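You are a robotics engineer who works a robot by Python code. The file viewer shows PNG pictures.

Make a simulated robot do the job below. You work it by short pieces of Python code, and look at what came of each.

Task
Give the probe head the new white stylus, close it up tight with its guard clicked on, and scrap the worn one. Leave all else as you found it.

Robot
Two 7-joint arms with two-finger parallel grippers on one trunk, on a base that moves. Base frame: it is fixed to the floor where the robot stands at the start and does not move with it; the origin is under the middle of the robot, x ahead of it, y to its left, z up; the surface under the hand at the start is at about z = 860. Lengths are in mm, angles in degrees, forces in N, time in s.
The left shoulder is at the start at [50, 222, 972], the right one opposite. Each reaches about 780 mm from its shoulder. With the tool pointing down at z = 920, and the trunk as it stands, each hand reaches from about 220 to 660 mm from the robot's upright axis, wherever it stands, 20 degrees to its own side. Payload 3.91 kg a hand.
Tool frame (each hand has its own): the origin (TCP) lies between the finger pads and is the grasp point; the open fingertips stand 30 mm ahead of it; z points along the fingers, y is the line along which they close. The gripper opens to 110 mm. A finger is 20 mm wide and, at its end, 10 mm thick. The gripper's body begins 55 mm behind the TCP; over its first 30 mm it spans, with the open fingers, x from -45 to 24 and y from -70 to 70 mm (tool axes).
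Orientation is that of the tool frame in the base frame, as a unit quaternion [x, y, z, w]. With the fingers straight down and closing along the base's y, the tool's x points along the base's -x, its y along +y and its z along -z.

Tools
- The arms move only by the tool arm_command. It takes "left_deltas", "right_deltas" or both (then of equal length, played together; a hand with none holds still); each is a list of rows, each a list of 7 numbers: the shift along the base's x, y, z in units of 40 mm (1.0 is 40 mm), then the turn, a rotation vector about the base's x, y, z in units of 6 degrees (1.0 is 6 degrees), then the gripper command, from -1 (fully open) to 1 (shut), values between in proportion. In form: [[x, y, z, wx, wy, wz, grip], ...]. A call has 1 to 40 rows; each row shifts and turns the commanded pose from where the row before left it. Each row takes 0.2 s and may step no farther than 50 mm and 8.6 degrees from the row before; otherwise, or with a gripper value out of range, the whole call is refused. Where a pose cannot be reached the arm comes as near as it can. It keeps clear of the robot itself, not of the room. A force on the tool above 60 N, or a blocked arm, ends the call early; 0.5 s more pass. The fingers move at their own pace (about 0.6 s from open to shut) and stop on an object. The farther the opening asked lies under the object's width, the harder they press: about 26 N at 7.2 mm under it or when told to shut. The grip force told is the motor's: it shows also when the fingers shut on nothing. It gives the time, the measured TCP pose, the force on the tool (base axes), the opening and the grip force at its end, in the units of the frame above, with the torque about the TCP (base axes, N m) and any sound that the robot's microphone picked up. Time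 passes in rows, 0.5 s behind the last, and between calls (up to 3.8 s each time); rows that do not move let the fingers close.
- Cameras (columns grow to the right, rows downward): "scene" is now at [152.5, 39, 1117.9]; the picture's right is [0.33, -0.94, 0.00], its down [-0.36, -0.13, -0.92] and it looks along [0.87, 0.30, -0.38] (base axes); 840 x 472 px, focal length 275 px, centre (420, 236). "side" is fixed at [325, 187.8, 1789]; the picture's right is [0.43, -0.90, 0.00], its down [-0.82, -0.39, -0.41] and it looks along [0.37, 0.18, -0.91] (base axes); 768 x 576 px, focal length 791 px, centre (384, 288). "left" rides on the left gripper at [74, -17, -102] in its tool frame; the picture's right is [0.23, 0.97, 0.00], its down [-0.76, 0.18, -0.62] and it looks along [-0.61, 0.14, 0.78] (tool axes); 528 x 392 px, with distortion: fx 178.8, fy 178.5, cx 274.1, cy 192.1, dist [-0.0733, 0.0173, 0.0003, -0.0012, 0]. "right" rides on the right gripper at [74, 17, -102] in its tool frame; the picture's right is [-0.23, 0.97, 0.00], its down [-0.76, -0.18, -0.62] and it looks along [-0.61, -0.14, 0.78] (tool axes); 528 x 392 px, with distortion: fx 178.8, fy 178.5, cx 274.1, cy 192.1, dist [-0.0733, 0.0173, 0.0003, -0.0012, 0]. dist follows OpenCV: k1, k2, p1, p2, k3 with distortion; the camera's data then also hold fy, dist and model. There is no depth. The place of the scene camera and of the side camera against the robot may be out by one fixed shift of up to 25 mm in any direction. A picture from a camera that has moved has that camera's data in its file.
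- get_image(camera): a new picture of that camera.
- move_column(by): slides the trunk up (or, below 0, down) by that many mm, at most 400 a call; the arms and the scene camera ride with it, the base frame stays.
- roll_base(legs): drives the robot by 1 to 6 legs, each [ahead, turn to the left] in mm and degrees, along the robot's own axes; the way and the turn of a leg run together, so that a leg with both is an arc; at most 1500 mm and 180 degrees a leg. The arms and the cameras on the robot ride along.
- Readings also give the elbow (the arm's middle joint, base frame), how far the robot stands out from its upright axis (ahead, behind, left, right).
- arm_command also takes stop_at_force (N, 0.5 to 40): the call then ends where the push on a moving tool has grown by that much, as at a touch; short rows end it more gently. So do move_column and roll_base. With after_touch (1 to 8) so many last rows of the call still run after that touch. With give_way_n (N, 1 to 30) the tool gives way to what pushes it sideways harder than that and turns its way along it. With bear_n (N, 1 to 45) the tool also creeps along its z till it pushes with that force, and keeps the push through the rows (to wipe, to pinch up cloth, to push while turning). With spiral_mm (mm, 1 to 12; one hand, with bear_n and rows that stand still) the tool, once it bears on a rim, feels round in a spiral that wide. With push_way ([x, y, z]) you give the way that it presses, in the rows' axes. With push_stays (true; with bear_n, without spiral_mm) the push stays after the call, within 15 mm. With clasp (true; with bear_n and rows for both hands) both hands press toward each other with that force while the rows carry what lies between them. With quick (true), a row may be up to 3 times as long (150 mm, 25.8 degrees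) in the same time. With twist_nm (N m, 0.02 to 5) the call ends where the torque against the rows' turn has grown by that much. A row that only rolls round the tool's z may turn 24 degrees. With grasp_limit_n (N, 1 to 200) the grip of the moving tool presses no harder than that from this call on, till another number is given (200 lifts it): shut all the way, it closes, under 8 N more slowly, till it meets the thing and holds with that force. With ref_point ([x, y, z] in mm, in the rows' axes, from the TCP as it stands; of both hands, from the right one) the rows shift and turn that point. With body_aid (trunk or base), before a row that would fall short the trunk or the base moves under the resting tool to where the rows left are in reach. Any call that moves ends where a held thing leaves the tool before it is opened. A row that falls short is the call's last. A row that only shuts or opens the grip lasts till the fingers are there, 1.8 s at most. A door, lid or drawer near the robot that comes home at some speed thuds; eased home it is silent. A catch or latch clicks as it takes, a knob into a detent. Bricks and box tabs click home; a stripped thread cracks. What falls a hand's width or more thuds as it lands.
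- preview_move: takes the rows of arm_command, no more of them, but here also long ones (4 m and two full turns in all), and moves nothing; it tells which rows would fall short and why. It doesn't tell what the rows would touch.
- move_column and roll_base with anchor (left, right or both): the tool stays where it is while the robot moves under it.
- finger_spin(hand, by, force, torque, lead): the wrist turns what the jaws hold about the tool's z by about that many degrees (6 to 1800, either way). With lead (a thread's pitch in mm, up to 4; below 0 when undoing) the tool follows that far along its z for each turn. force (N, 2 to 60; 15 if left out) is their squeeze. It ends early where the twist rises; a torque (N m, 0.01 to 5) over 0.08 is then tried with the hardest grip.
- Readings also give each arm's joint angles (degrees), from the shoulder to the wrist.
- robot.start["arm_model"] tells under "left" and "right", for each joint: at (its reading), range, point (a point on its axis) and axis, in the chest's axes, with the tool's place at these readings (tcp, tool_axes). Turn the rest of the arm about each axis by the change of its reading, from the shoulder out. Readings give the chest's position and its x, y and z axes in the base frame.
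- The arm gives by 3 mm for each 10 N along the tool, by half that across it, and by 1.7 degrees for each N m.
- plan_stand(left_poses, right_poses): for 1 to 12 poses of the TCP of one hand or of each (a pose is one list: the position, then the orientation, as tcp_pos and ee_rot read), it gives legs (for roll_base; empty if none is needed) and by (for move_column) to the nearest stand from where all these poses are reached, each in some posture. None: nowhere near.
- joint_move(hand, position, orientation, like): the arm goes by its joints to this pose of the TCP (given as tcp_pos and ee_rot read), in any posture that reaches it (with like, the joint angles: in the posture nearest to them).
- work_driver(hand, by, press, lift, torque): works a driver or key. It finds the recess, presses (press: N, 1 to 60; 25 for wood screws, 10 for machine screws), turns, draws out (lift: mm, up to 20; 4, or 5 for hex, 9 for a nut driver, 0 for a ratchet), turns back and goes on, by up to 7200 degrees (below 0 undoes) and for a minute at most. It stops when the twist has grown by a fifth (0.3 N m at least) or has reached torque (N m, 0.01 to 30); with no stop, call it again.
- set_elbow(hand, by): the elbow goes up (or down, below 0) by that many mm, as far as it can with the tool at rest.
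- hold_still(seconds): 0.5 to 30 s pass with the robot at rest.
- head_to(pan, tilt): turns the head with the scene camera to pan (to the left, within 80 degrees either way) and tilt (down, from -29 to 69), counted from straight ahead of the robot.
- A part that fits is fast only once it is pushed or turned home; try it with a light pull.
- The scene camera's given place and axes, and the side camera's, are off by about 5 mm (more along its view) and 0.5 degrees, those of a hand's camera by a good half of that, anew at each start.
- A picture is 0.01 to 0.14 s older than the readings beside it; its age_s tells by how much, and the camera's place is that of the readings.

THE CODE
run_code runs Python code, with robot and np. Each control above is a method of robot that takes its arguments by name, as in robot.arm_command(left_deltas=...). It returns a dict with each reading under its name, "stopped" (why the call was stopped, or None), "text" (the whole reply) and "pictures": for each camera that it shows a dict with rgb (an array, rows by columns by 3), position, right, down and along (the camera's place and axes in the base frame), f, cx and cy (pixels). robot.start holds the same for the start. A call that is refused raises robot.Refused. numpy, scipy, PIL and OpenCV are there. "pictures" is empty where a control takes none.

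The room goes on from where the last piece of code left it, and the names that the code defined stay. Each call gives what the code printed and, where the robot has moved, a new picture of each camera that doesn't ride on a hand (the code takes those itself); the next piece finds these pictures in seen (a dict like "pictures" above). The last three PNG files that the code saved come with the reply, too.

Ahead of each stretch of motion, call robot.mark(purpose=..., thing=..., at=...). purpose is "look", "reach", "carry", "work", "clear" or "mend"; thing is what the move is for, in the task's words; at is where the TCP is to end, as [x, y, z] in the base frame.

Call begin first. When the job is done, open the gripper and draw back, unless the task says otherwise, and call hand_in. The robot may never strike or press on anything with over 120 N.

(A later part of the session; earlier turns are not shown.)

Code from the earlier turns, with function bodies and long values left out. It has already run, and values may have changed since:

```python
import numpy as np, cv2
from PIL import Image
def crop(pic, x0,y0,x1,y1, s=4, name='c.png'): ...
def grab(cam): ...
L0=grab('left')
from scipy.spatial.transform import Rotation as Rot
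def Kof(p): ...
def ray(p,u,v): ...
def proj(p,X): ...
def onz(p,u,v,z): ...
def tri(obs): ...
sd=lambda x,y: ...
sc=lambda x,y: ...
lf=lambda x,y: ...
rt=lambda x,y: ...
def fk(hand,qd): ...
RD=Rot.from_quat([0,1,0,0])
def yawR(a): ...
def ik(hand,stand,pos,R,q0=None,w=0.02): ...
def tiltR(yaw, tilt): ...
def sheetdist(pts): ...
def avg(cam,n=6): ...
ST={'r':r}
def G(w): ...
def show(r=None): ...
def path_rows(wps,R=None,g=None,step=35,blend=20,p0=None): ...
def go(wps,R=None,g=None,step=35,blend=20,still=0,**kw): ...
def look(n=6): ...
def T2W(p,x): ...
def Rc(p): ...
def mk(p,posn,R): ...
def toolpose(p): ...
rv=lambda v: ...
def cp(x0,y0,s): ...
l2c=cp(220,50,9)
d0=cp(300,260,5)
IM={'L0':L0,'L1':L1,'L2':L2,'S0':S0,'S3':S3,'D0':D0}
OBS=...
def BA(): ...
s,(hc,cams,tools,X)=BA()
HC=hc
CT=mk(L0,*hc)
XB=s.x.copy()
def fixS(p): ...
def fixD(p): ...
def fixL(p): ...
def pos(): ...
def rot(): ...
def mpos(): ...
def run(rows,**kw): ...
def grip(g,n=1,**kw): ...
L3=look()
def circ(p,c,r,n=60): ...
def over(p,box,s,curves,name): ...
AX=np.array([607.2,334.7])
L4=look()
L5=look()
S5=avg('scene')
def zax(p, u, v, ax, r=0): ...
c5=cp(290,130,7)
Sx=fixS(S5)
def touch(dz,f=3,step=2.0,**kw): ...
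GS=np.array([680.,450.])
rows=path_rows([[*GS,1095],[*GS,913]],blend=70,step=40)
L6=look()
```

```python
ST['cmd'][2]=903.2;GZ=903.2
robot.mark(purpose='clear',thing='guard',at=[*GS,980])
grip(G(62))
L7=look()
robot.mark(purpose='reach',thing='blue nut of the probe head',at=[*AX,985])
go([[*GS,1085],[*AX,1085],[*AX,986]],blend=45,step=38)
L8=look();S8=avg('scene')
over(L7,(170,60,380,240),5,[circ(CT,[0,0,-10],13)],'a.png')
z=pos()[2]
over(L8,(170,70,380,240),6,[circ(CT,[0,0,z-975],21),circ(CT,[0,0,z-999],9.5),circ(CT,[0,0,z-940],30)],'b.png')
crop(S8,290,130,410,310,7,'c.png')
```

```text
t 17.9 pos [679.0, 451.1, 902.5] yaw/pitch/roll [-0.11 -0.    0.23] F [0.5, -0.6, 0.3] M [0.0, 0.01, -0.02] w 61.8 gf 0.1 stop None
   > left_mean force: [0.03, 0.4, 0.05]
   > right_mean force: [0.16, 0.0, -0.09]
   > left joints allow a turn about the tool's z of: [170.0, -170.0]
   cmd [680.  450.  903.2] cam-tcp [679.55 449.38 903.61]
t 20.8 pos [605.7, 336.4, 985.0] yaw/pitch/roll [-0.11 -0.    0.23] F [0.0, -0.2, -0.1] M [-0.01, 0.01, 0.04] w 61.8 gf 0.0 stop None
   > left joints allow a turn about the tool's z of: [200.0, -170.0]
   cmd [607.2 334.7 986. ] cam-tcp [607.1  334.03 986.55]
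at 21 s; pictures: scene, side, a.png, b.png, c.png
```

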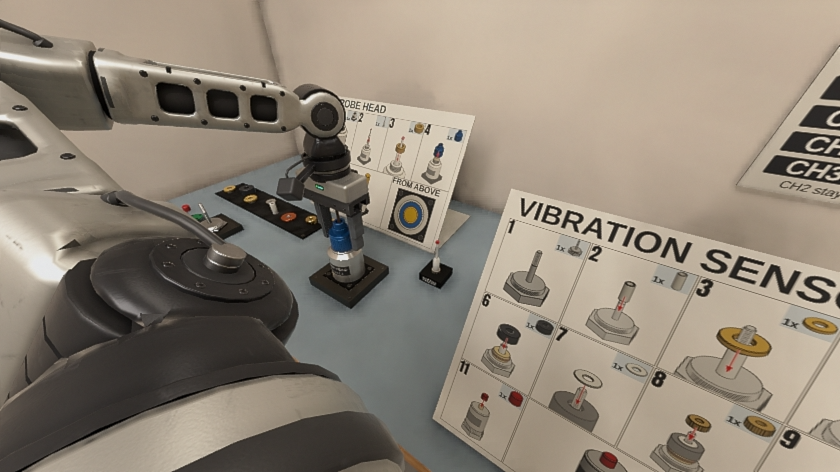

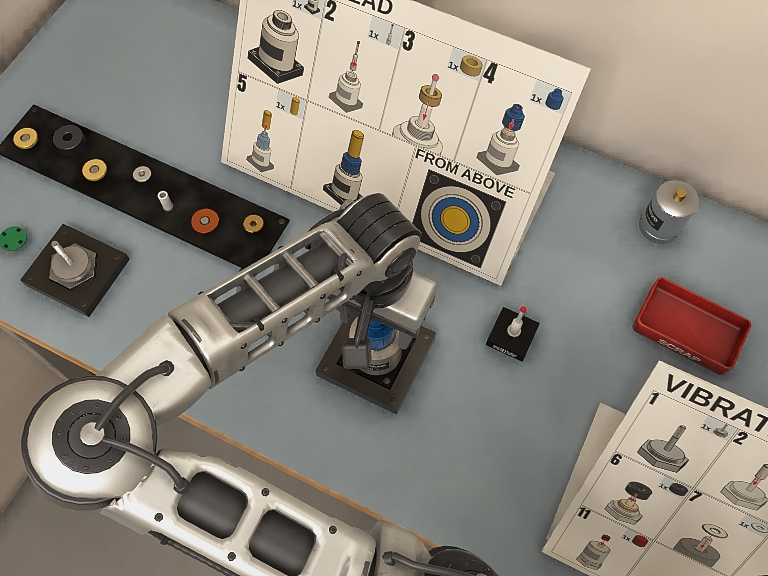

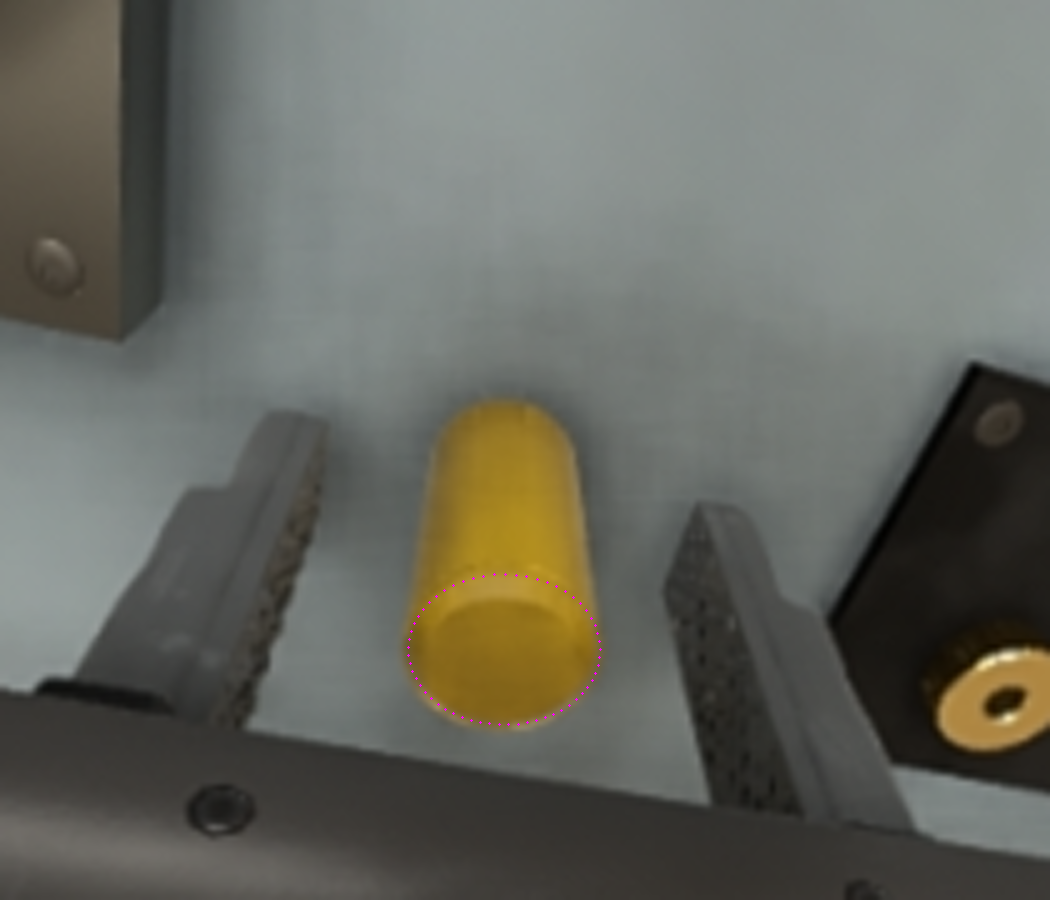

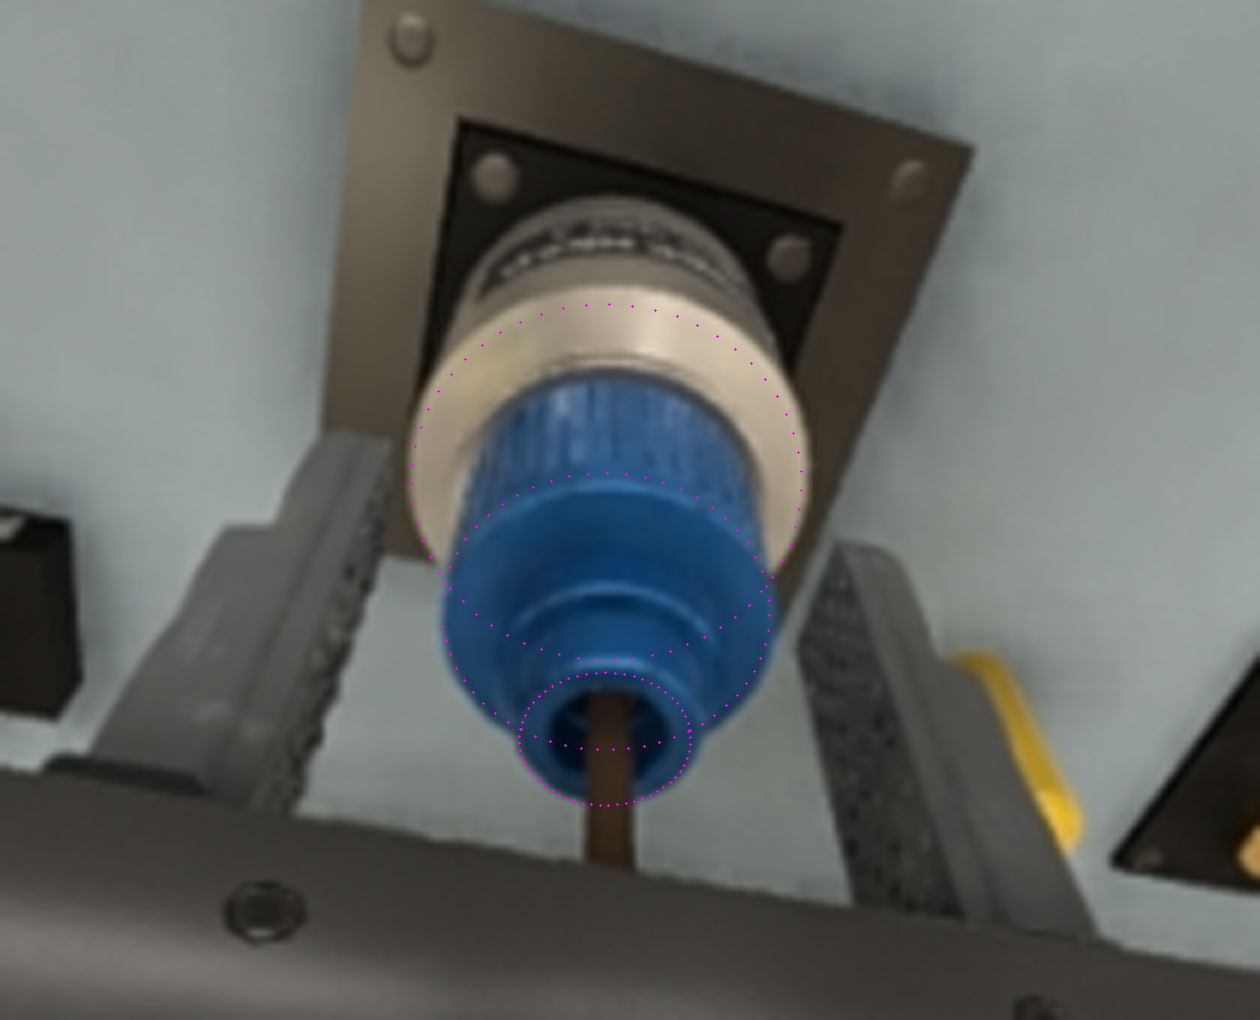

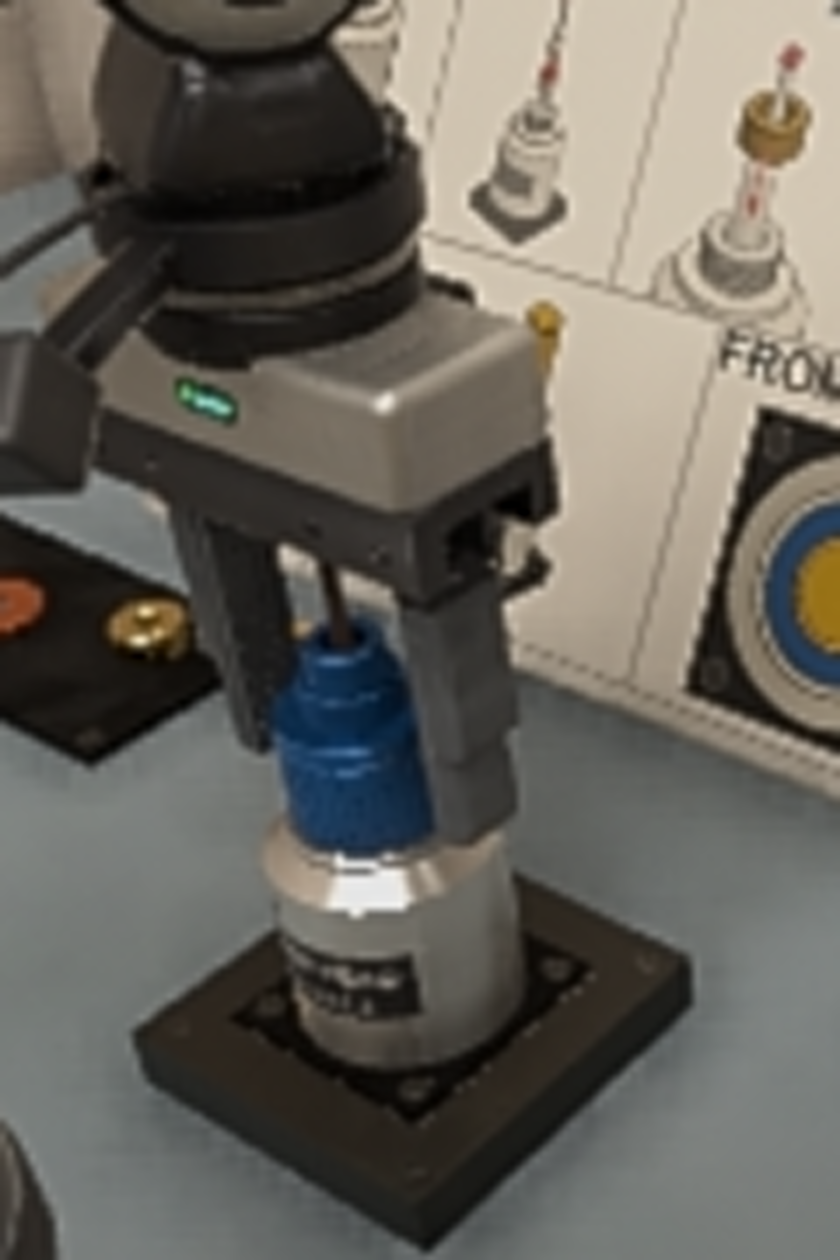

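```python
robot.mark(purpose='work',thing='blue nut of the probe head',at=[*AX,992])
r=robot.finger_spin(hand='left',by=-360,force=26,torque=1.5,lead=-2);ST['r']=r;show()
L9=look();S9=avg('scene');print(toolpose(L9)[0],r['left_joint angles'])
over(L9,(170,70,380,240),6,[circ(CT,[0,0,z-975],21),circ(CT,[0,0,z-999],9.5),circ(CT,[0,0,z-940],30)],'b.png')
crop(S9,290,130,410,310,7,'c.png')
```

```text
t 36.5 pos [604.7, 334.8, 989.1] yaw/pitch/roll [ 0.23 -0.23  0.8 ] F [0.2, -0.5, -0.4] M [-0.04, -0.01, 0.0] w 63.7 gf 0.0 stop None
   > left_mean force: [-0.11, -0.33, -1.53]
   > right_mean force: [0.07, 0.05, 0.12]
   > fingers rolled: -360.0
   > strokes: 4
[606.02 332.81 989.99] [45.7, 123.6, -54.1, 122.3, 107.1, -75.6, 24.2]
at 37 s; pictures: scene, side, b.png, c.png
```

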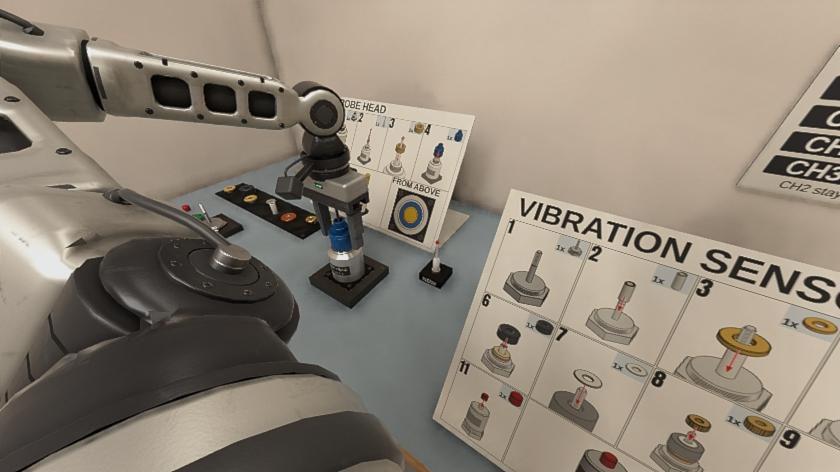

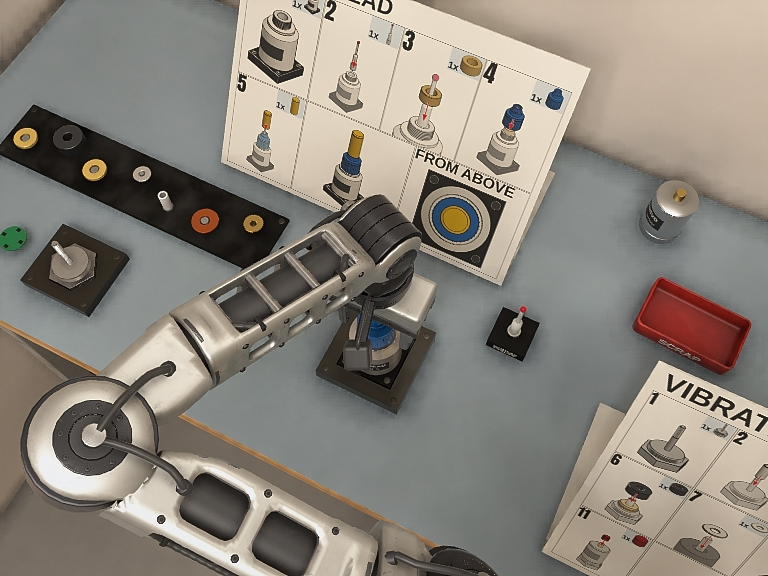

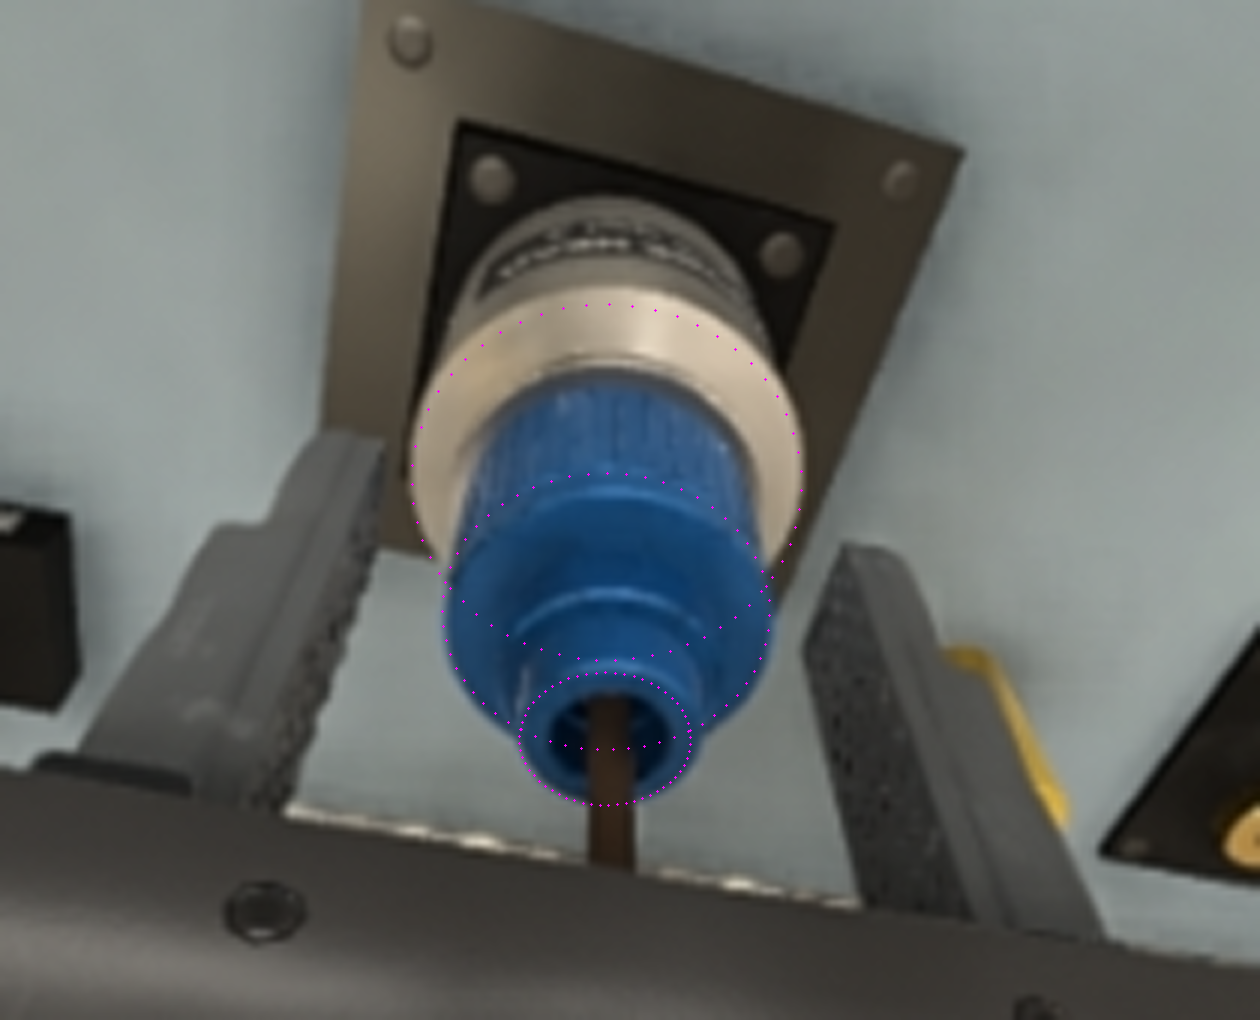

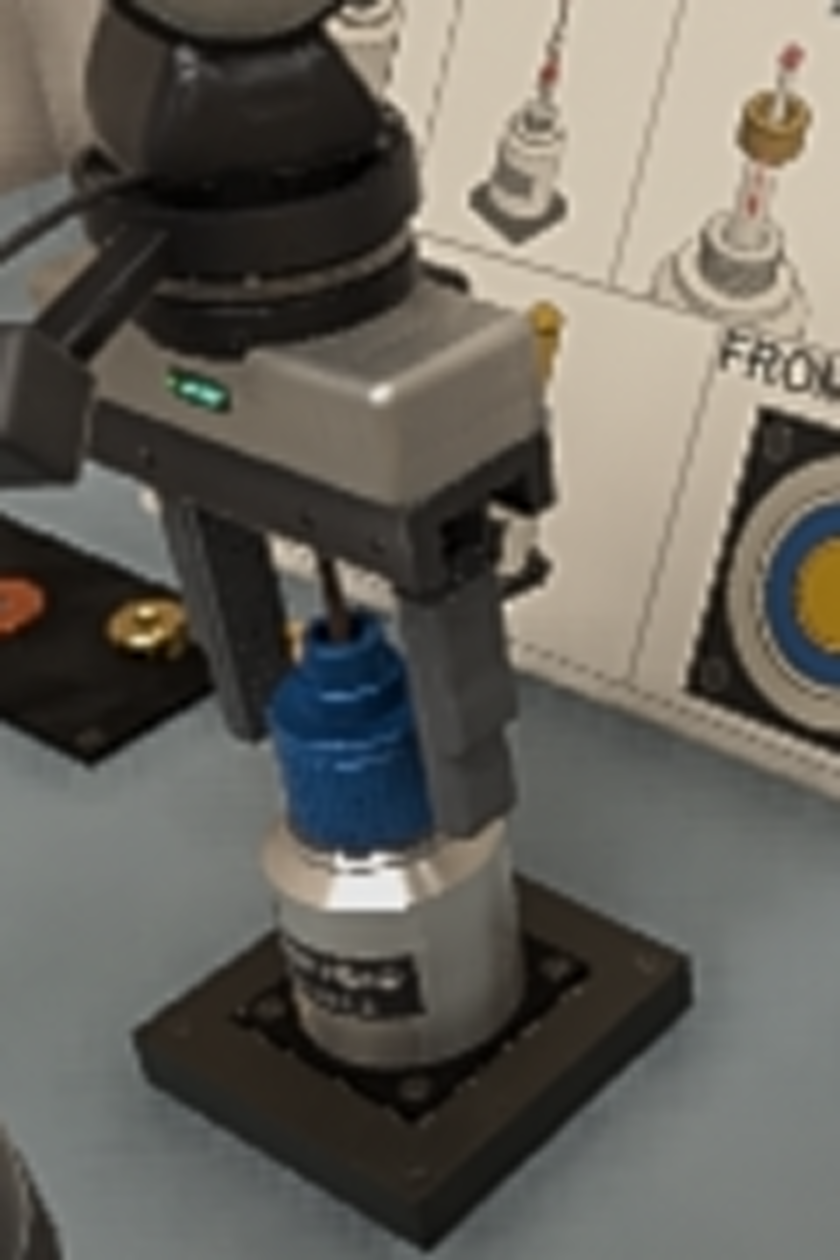

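```python
r=robot.finger_spin(hand='left',by=-1440,force=20,lead=-2);ST['r']=r;show()
L10=look();S10=avg('scene');print(toolpose(L10)[0],r['left_joint angles'])
over(L10,(170,70,380,240),6,[circ(CT,[0,0,z-975],21),circ(CT,[0,0,z-999],9.5),circ(CT,[0,0,z-940],30)],'b.png')
crop(S10,290,130,410,310,7,'c.png')
```

```text
t 69.2 pos [604.7, 334.4, 998.4] yaw/pitch/roll [151.18   0.11   0.5 ] F [0.4, -0.3, -1.0] M [-0.01, 0.0, -0.04] w 41.7 gf 16.9 stop it has come off its thread and is still held
   > fingers rolled: -870.0
   > strokes: 6
   > stopped: it has come off its thread and is still held
[605.84 334.7  998.79] [24.1, 135.7, -46.5, 121.4, 121.8, -60.6, 165.9]
at 69 s; pictures: scene, side, b.png, c.png
```

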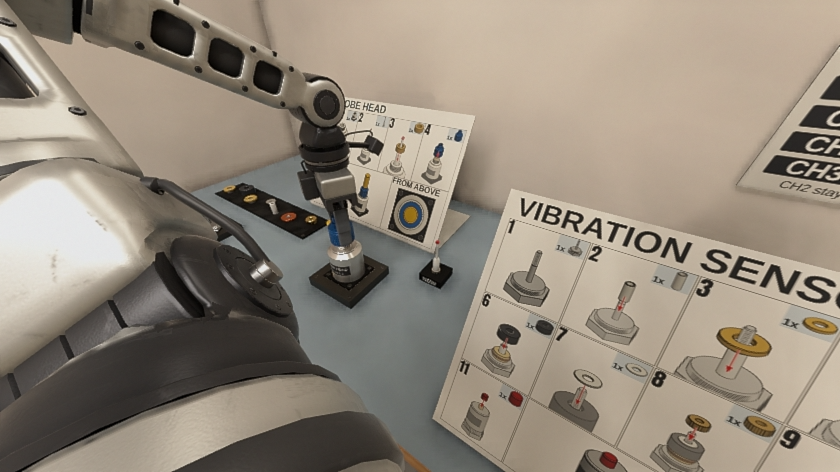

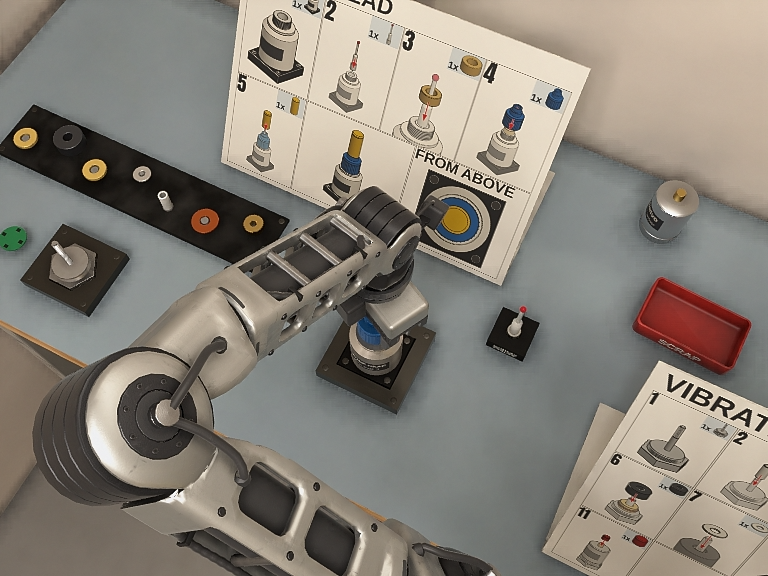

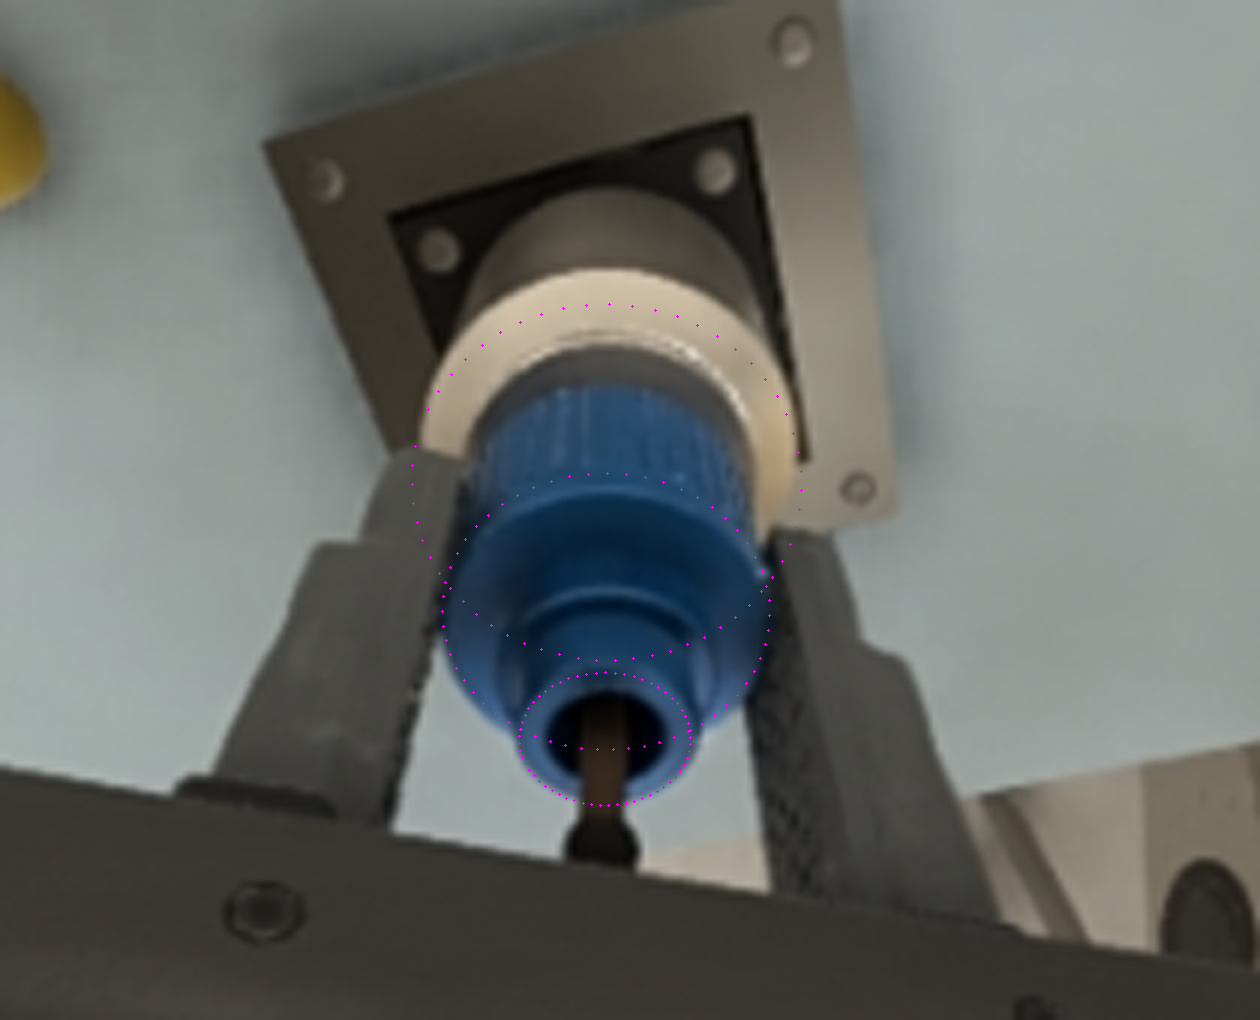

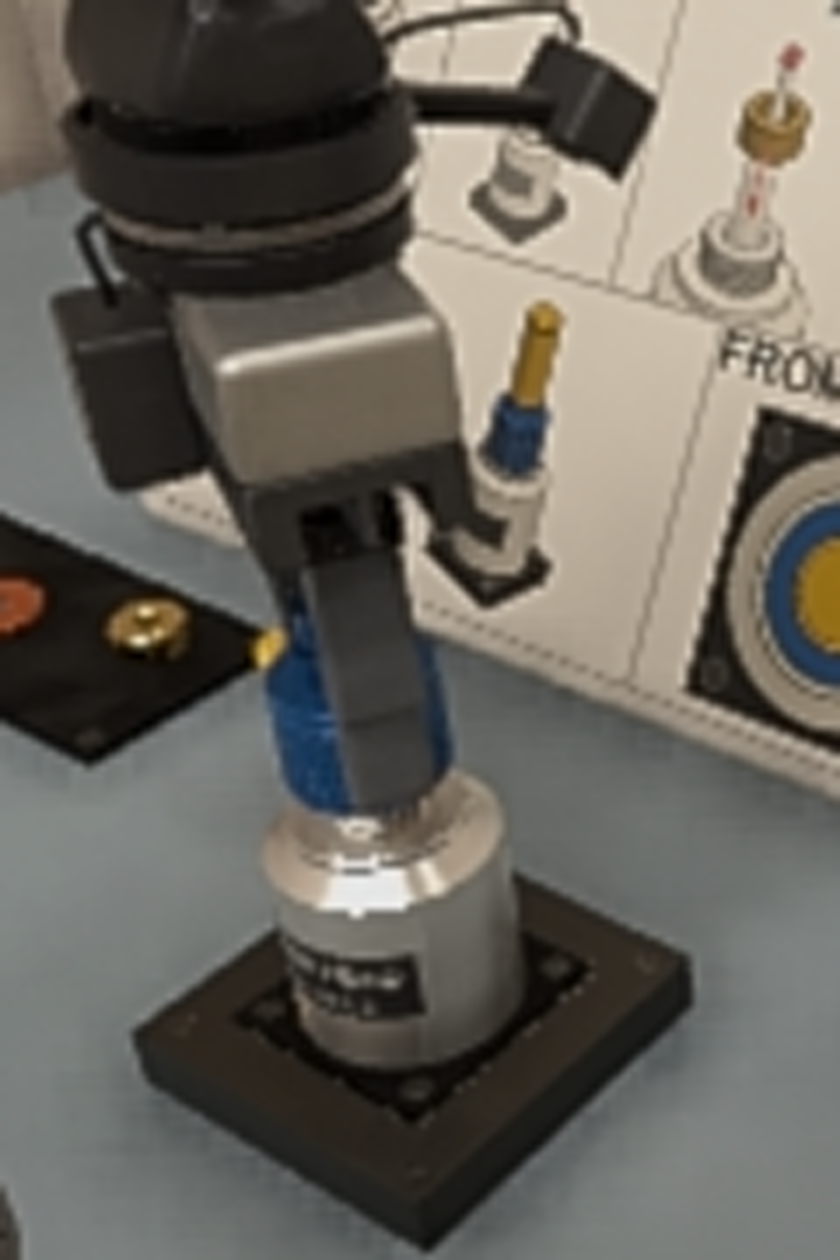

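```python
l8=cp(170,70,6)
IM['L8']=L8;IM['L10']=L10
OBS+=[('L8','pNL',l8(975,148)),('L8','sNR',l8(411,39)),('L8','sNL',l8(910,181)),('L8','kNR',l8(458,118)),('L8','kNL',l8(846,224)),('L8','strF',l8(1109,865)),
('L10','pFL',l8(261,143)),('L10','sFL',l8(325,180)),('L10','sFR',l8(793,43)),('L10','sNR',l8(858,489)),('L10','kNR',l8(809,461)),('L10','kFR',l8(750,113)),
('L2','kNR',l2c(332,261)),('L2','kNL',l2c(731,374)),('L2','kFR',l2c(256,668)),('D0','kFR',d0(581,395)),('D0','kNR',d0(451,651)),('D0','kNL',d0(181,522))]
s,(hc,cams,tools,X)=BA()
print('cost',s.cost,len(s.fun));print(s.x[:24])
for k in('gt','ball','sh','pNL','kNR','kNL','kFR'):print(k,X[k])
for k in ('L2','L8','L10'): print(k,tools[k][0],(Rot.from_matrix(tools[k][1])*RD.inv()).as_euler('zyx',degrees=True),toolpose(IM[k])[0])
print([(o[:2],e.round(1)) for o,e in zip(OBS,s.fun[:2*len(OBS)].reshape(-1,2)*.35) if np.abs(e).max()>0.7])
CT2=mk(L0,*hc)
for zz in(-13,30,60):print(proj(CT,[0,0,zz]),proj(CT2,[0,0,zz]))
```

```text
cost 23.363026579752677 242
[-0.38  1.08 -3.69 -0.03  0.46  0.17 -8.81  1.13  6.02  0.92 -4.2  -3.35 -0.69 -0.22 -0.13 -1.44  2.35  3.69 -0.01  0.19 -0.06 -0.26  0.92  0.09]
gt [ 606.05  334.38 1047.24]
ball [702.82 192.92 949.35]
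sh [761.81 230.89 861.08]
pNL [552.26 390.02 879.38]
kNR [569.15 298.84 879.84]
kNL [570.83 371.95 877.2 ]
kFR [641.53 297.41 879.79]
L2 [ 607.9   331.71 1092.14] [-0.03 -0.09 -0.15] [ 607.92  331.41 1092.14]
L8 [607.09 334.12 986.23] [ 0.01 -0.06  0.25] [607.1  334.03 986.55]
L10 [606.45 334.25 999.  ] [151.17   0.15   0.46] [605.84 334.7  998.79]
[]
[270.87 193.73] [270.86 193.51]
[271.16 162.  ] [271.14 162.03]
[271.3  147.14] [271.28 147.28]
at 69 s; pictures: none, as the robot has not moved
```

```python
HC=hc;CT=CT2;XB=s.x.copy()
ST['cmd']=np.array([606.2,334.3,998.9]);ST['R']=Rot.from_matrix(tools['L10'][1]);ST['g']=1.0
AX=np.array([606.4,334.3]);GS=np.array([679.9,449.4])
robot.mark(purpose='carry',thing='blue nut',at=[605,452,900])
rows=[[0,0,5/40,0,0,0,1.0],[0,0,8/40,0,0,0,1.0]]+path_rows([[*AX,1090]],yawR(116),p0=pos()+[0,0,13])
run(rows)
L11=look();S11=avg('scene');D11=avg('side')
crop(L11,190,50,350,220,7,'a.png')
crop(S11,290,130,410,310,7,'c.png')
crop(D11,320,260,440,420,7,'b.png')
```

```text
t 71.5 pos [605.1, 336.3, 1090.4] yaw/pitch/roll [115.73   0.06  -0.1 ] F [-0.1, 0.4, -1.7] M [0.0, -0.03, 0.02] w 41.5 gf 25.9 stop None
   > left joints allow a turn about the tool's z of: [310.0, -50.0]
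   cmd [ 606.4  334.3 1090. ] cam-tcp [ 604.16  335.05 1089.99]
at 72 s; pictures: scene, side, a.png, c.png, b.png
```

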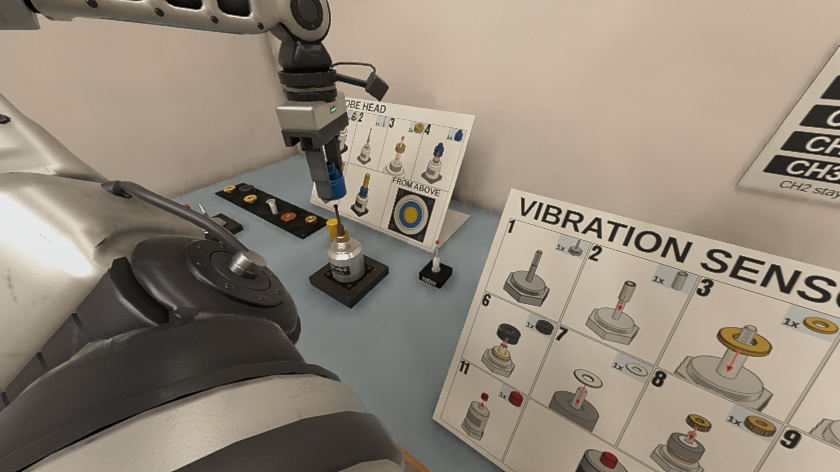

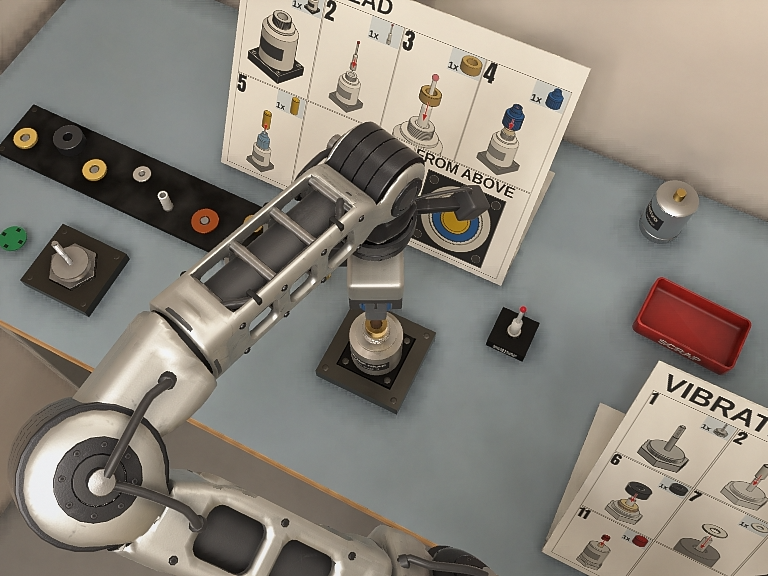

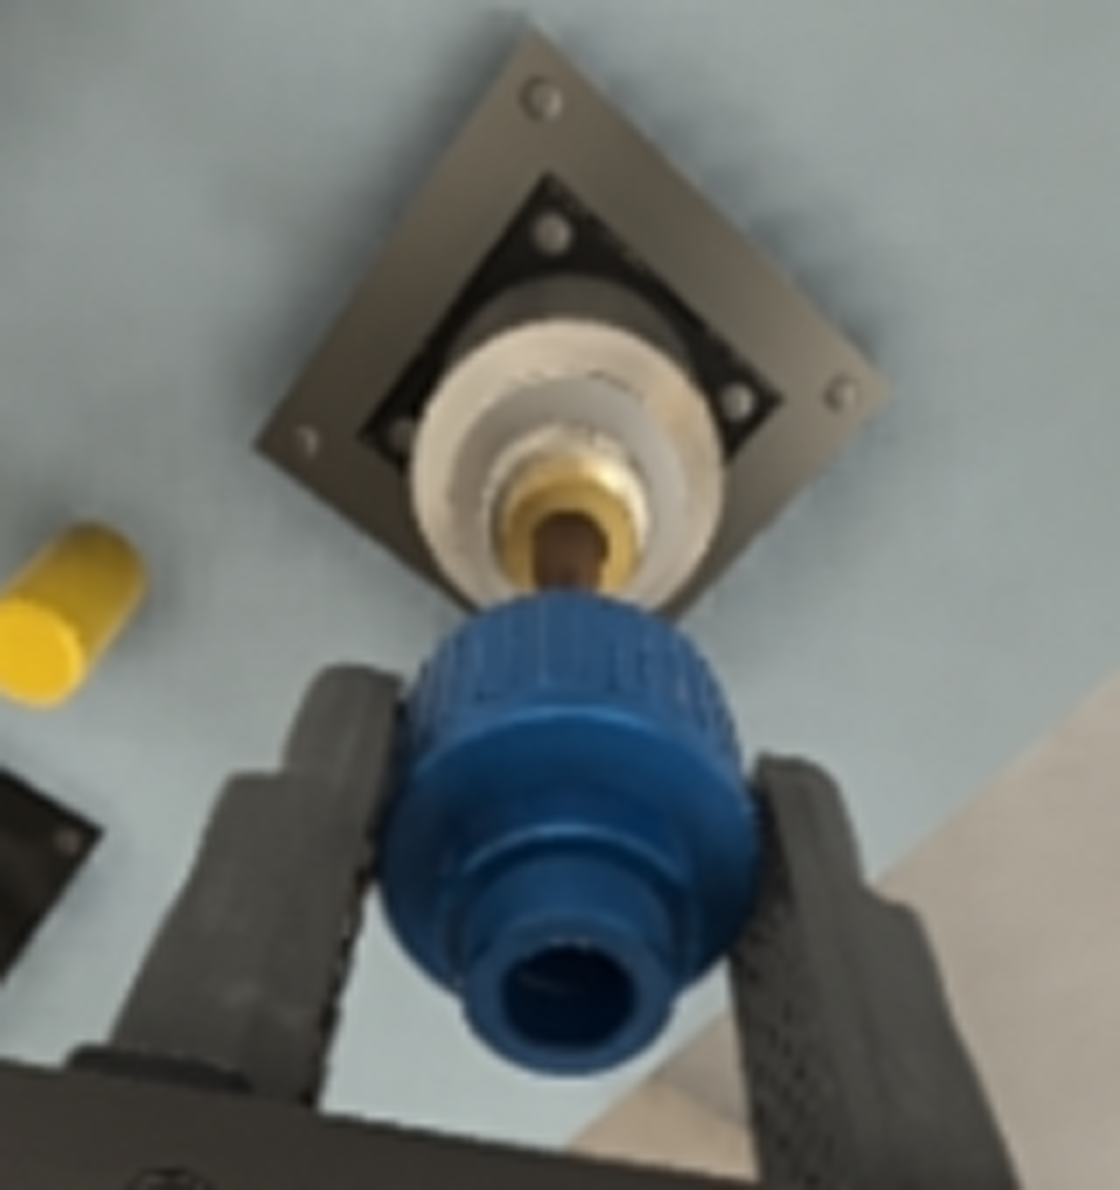

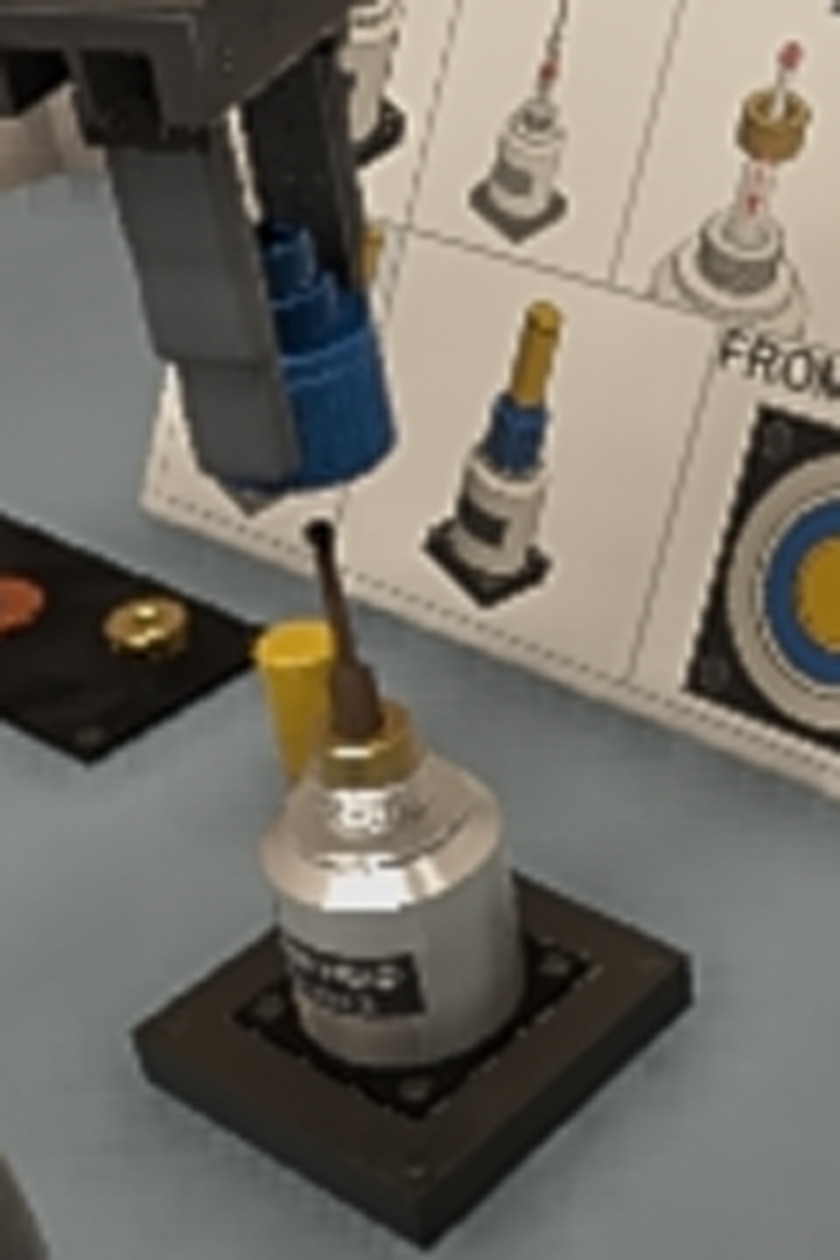

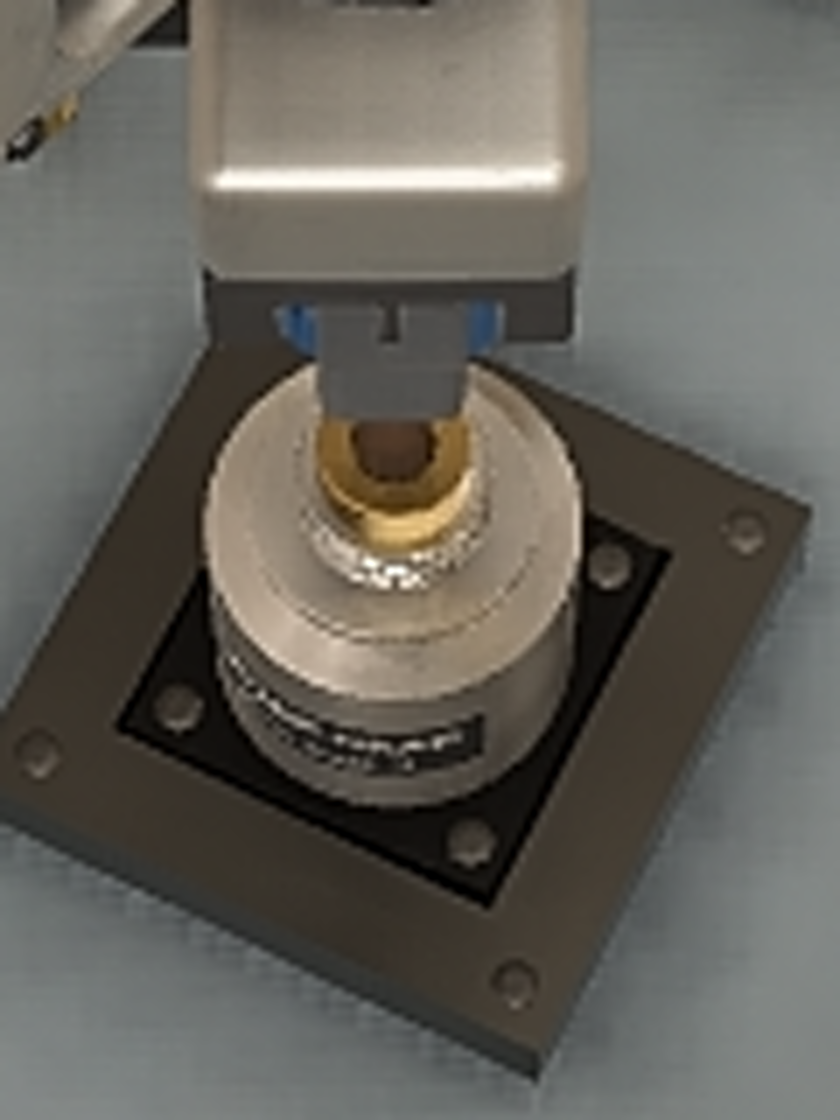

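```python
Sx=fixS(S11)
print('ball',zax(Sx,*c5(321,533),AX),'shank top',zax(Sx,*c5(350,672),AX),'ring top',zax(Sx,*c5(355,757),AX,12),'ring bottom',zax(Sx,*c5(361,789),AX,12),'neck bottom',zax(Sx,*c5(365,838),AX,14.5))
NS=np.array([605.,455.])
rows=path_rows([[*NS,1085],[*NS,905]],yawR(0),blend=70,step=40)
print(robot.preview_move(left_deltas=rows)['text'])
run(rows)
def touch(dz,f=3,step=2.0,**kw):
    n=int(np.ceil(abs(dz)/step));r=run([[0,0,dz/n/40,0,0,0,ST['g']]]*n,stop_at_force=f,**kw)
    if r['stopped']: ST['cmd'][2]=(r['left_tcp_pos'][2]+0.6+toolpose(grab('left'))[0][2])/2;print('   z now',ST['cmd'][2])
    return r
touch(-14,step=1.5)
L12=look();over(L12,(170,70,380,240),6,[circ(CT,[0,0,z-975],21),circ(CT,[0,0,z-999],9.5)],'b.png')
```

```text
ball 1029.4 shank top 989.6 ring top 972.4 ring bottom 962.4 neck bottom 948.8
every row is in reach
t 75.6 pos [602.4, 455.0, 904.9] yaw/pitch/roll [ 0.   -0.23  0.34] F [0.0, 0.0, -0.2] M [-0.02, -0.01, -0.01] w 41.5 gf 25.8 stop None
   > left joints allow a turn about the tool's z of: [170.0, -170.0]
   cmd [605. 455. 905.] cam-tcp [603.21 453.35 905.22]
t 77.5 pos [602.9, 454.9, 898.3] yaw/pitch/roll [ 0.12 -0.23  0.46] F [-0.1, 0.5, -0.5] M [0.04, -0.01, -0.01] w 41.5 gf 25.3 stop stopped in row 7 (left hand): the force on the tool changed by as much as was asked; the commanded pose now lies on the row's line, as far along as the tool got
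   > left joints allow a turn about the tool's z of: [170.0, -170.0]
   > stopped in row 7 (left hand): the force on the tool changed by as much as was asked; the commanded pose now lies on the row's line, as far along as the tool got
   cmd [605. 455. 891.] cam-tcp [605.19 453.33 898.43]
   z now 898.6630961737628
at 77 s; pictures: scene, side, b.png
```

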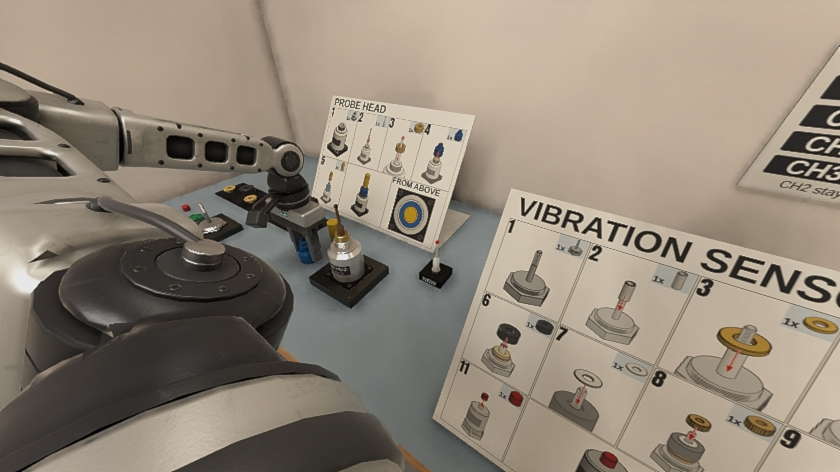

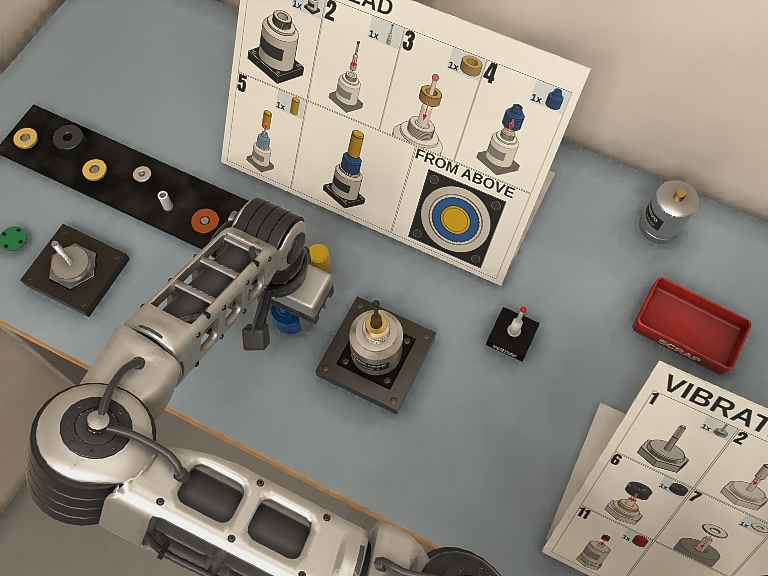

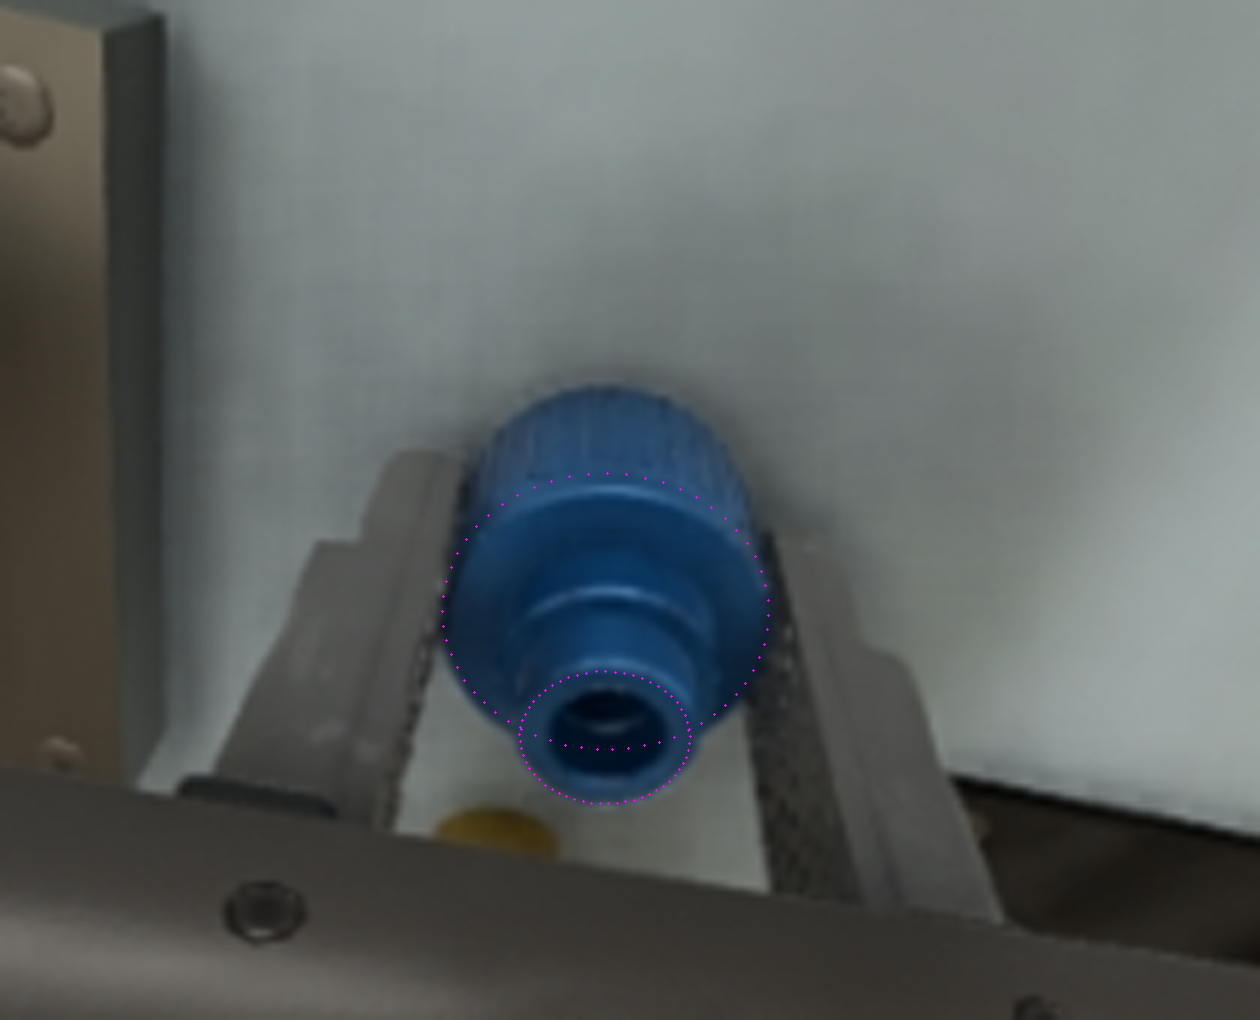

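```python
NZ=pos()[2]
robot.mark(purpose='clear',thing='blue nut',at=[*NS,980])
grip(G(56))
L13=look()
robot.mark(purpose='reach',thing='brass ring on the worn stylus',at=[*AX,993.5])
rows=path_rows([[*NS,1085],[*AX,1085],[*AX,993.5]],blend=45,step=38)
for rw in rows[6:]: rw[6]=G(42)
run(rows)
L14=look();S14=avg('scene')
z=pos()[2]
over(L13,(170,70,380,240),4,[circ(CT,[0,0,986-975],21),circ(CT,[0,0,986-999],9.5)],'a.png')
over(L14,(210,100,340,230),9,[circ(CT,[0,0,z-971.5],12),circ(CT,[0,0,z-961.5],12),circ(CT,[0,0,z-937],31)],'b.png')
crop(S14,305,180,385,280,11,'c.png')
```

```text
t 78.0 pos [602.9, 454.9, 898.3] yaw/pitch/roll [ 0.12 -0.23  0.46] F [0.4, -0.6, 0.3] M [0.0, 0.01, -0.01] w 55.4 gf 0.2 stop None
   > left_mean force: [0.02, -0.12, 0.28]
   > right_mean force: [0.02, 0.15, 0.01]
   > left joints allow a turn about the tool's z of: [170.0, -170.0]
   cmd [605.   455.   898.66] cam-tcp [605.19 453.33 898.43]
t 80.8 pos [604.9, 334.1, 993.5] yaw/pitch/roll [0.11 0.   0.23] F [0.2, -0.1, 0.5] M [0.03, 0.0, -0.01] w 42.5 gf 0.1 stop None
   > left joints allow a turn about the tool's z of: [200.0, -170.0]
   cmd [606.4 334.3 993.5] cam-tcp [605.17 333.42 994.16]
at 81 s; pictures: scene, side, a.png, b.png, c.png
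```

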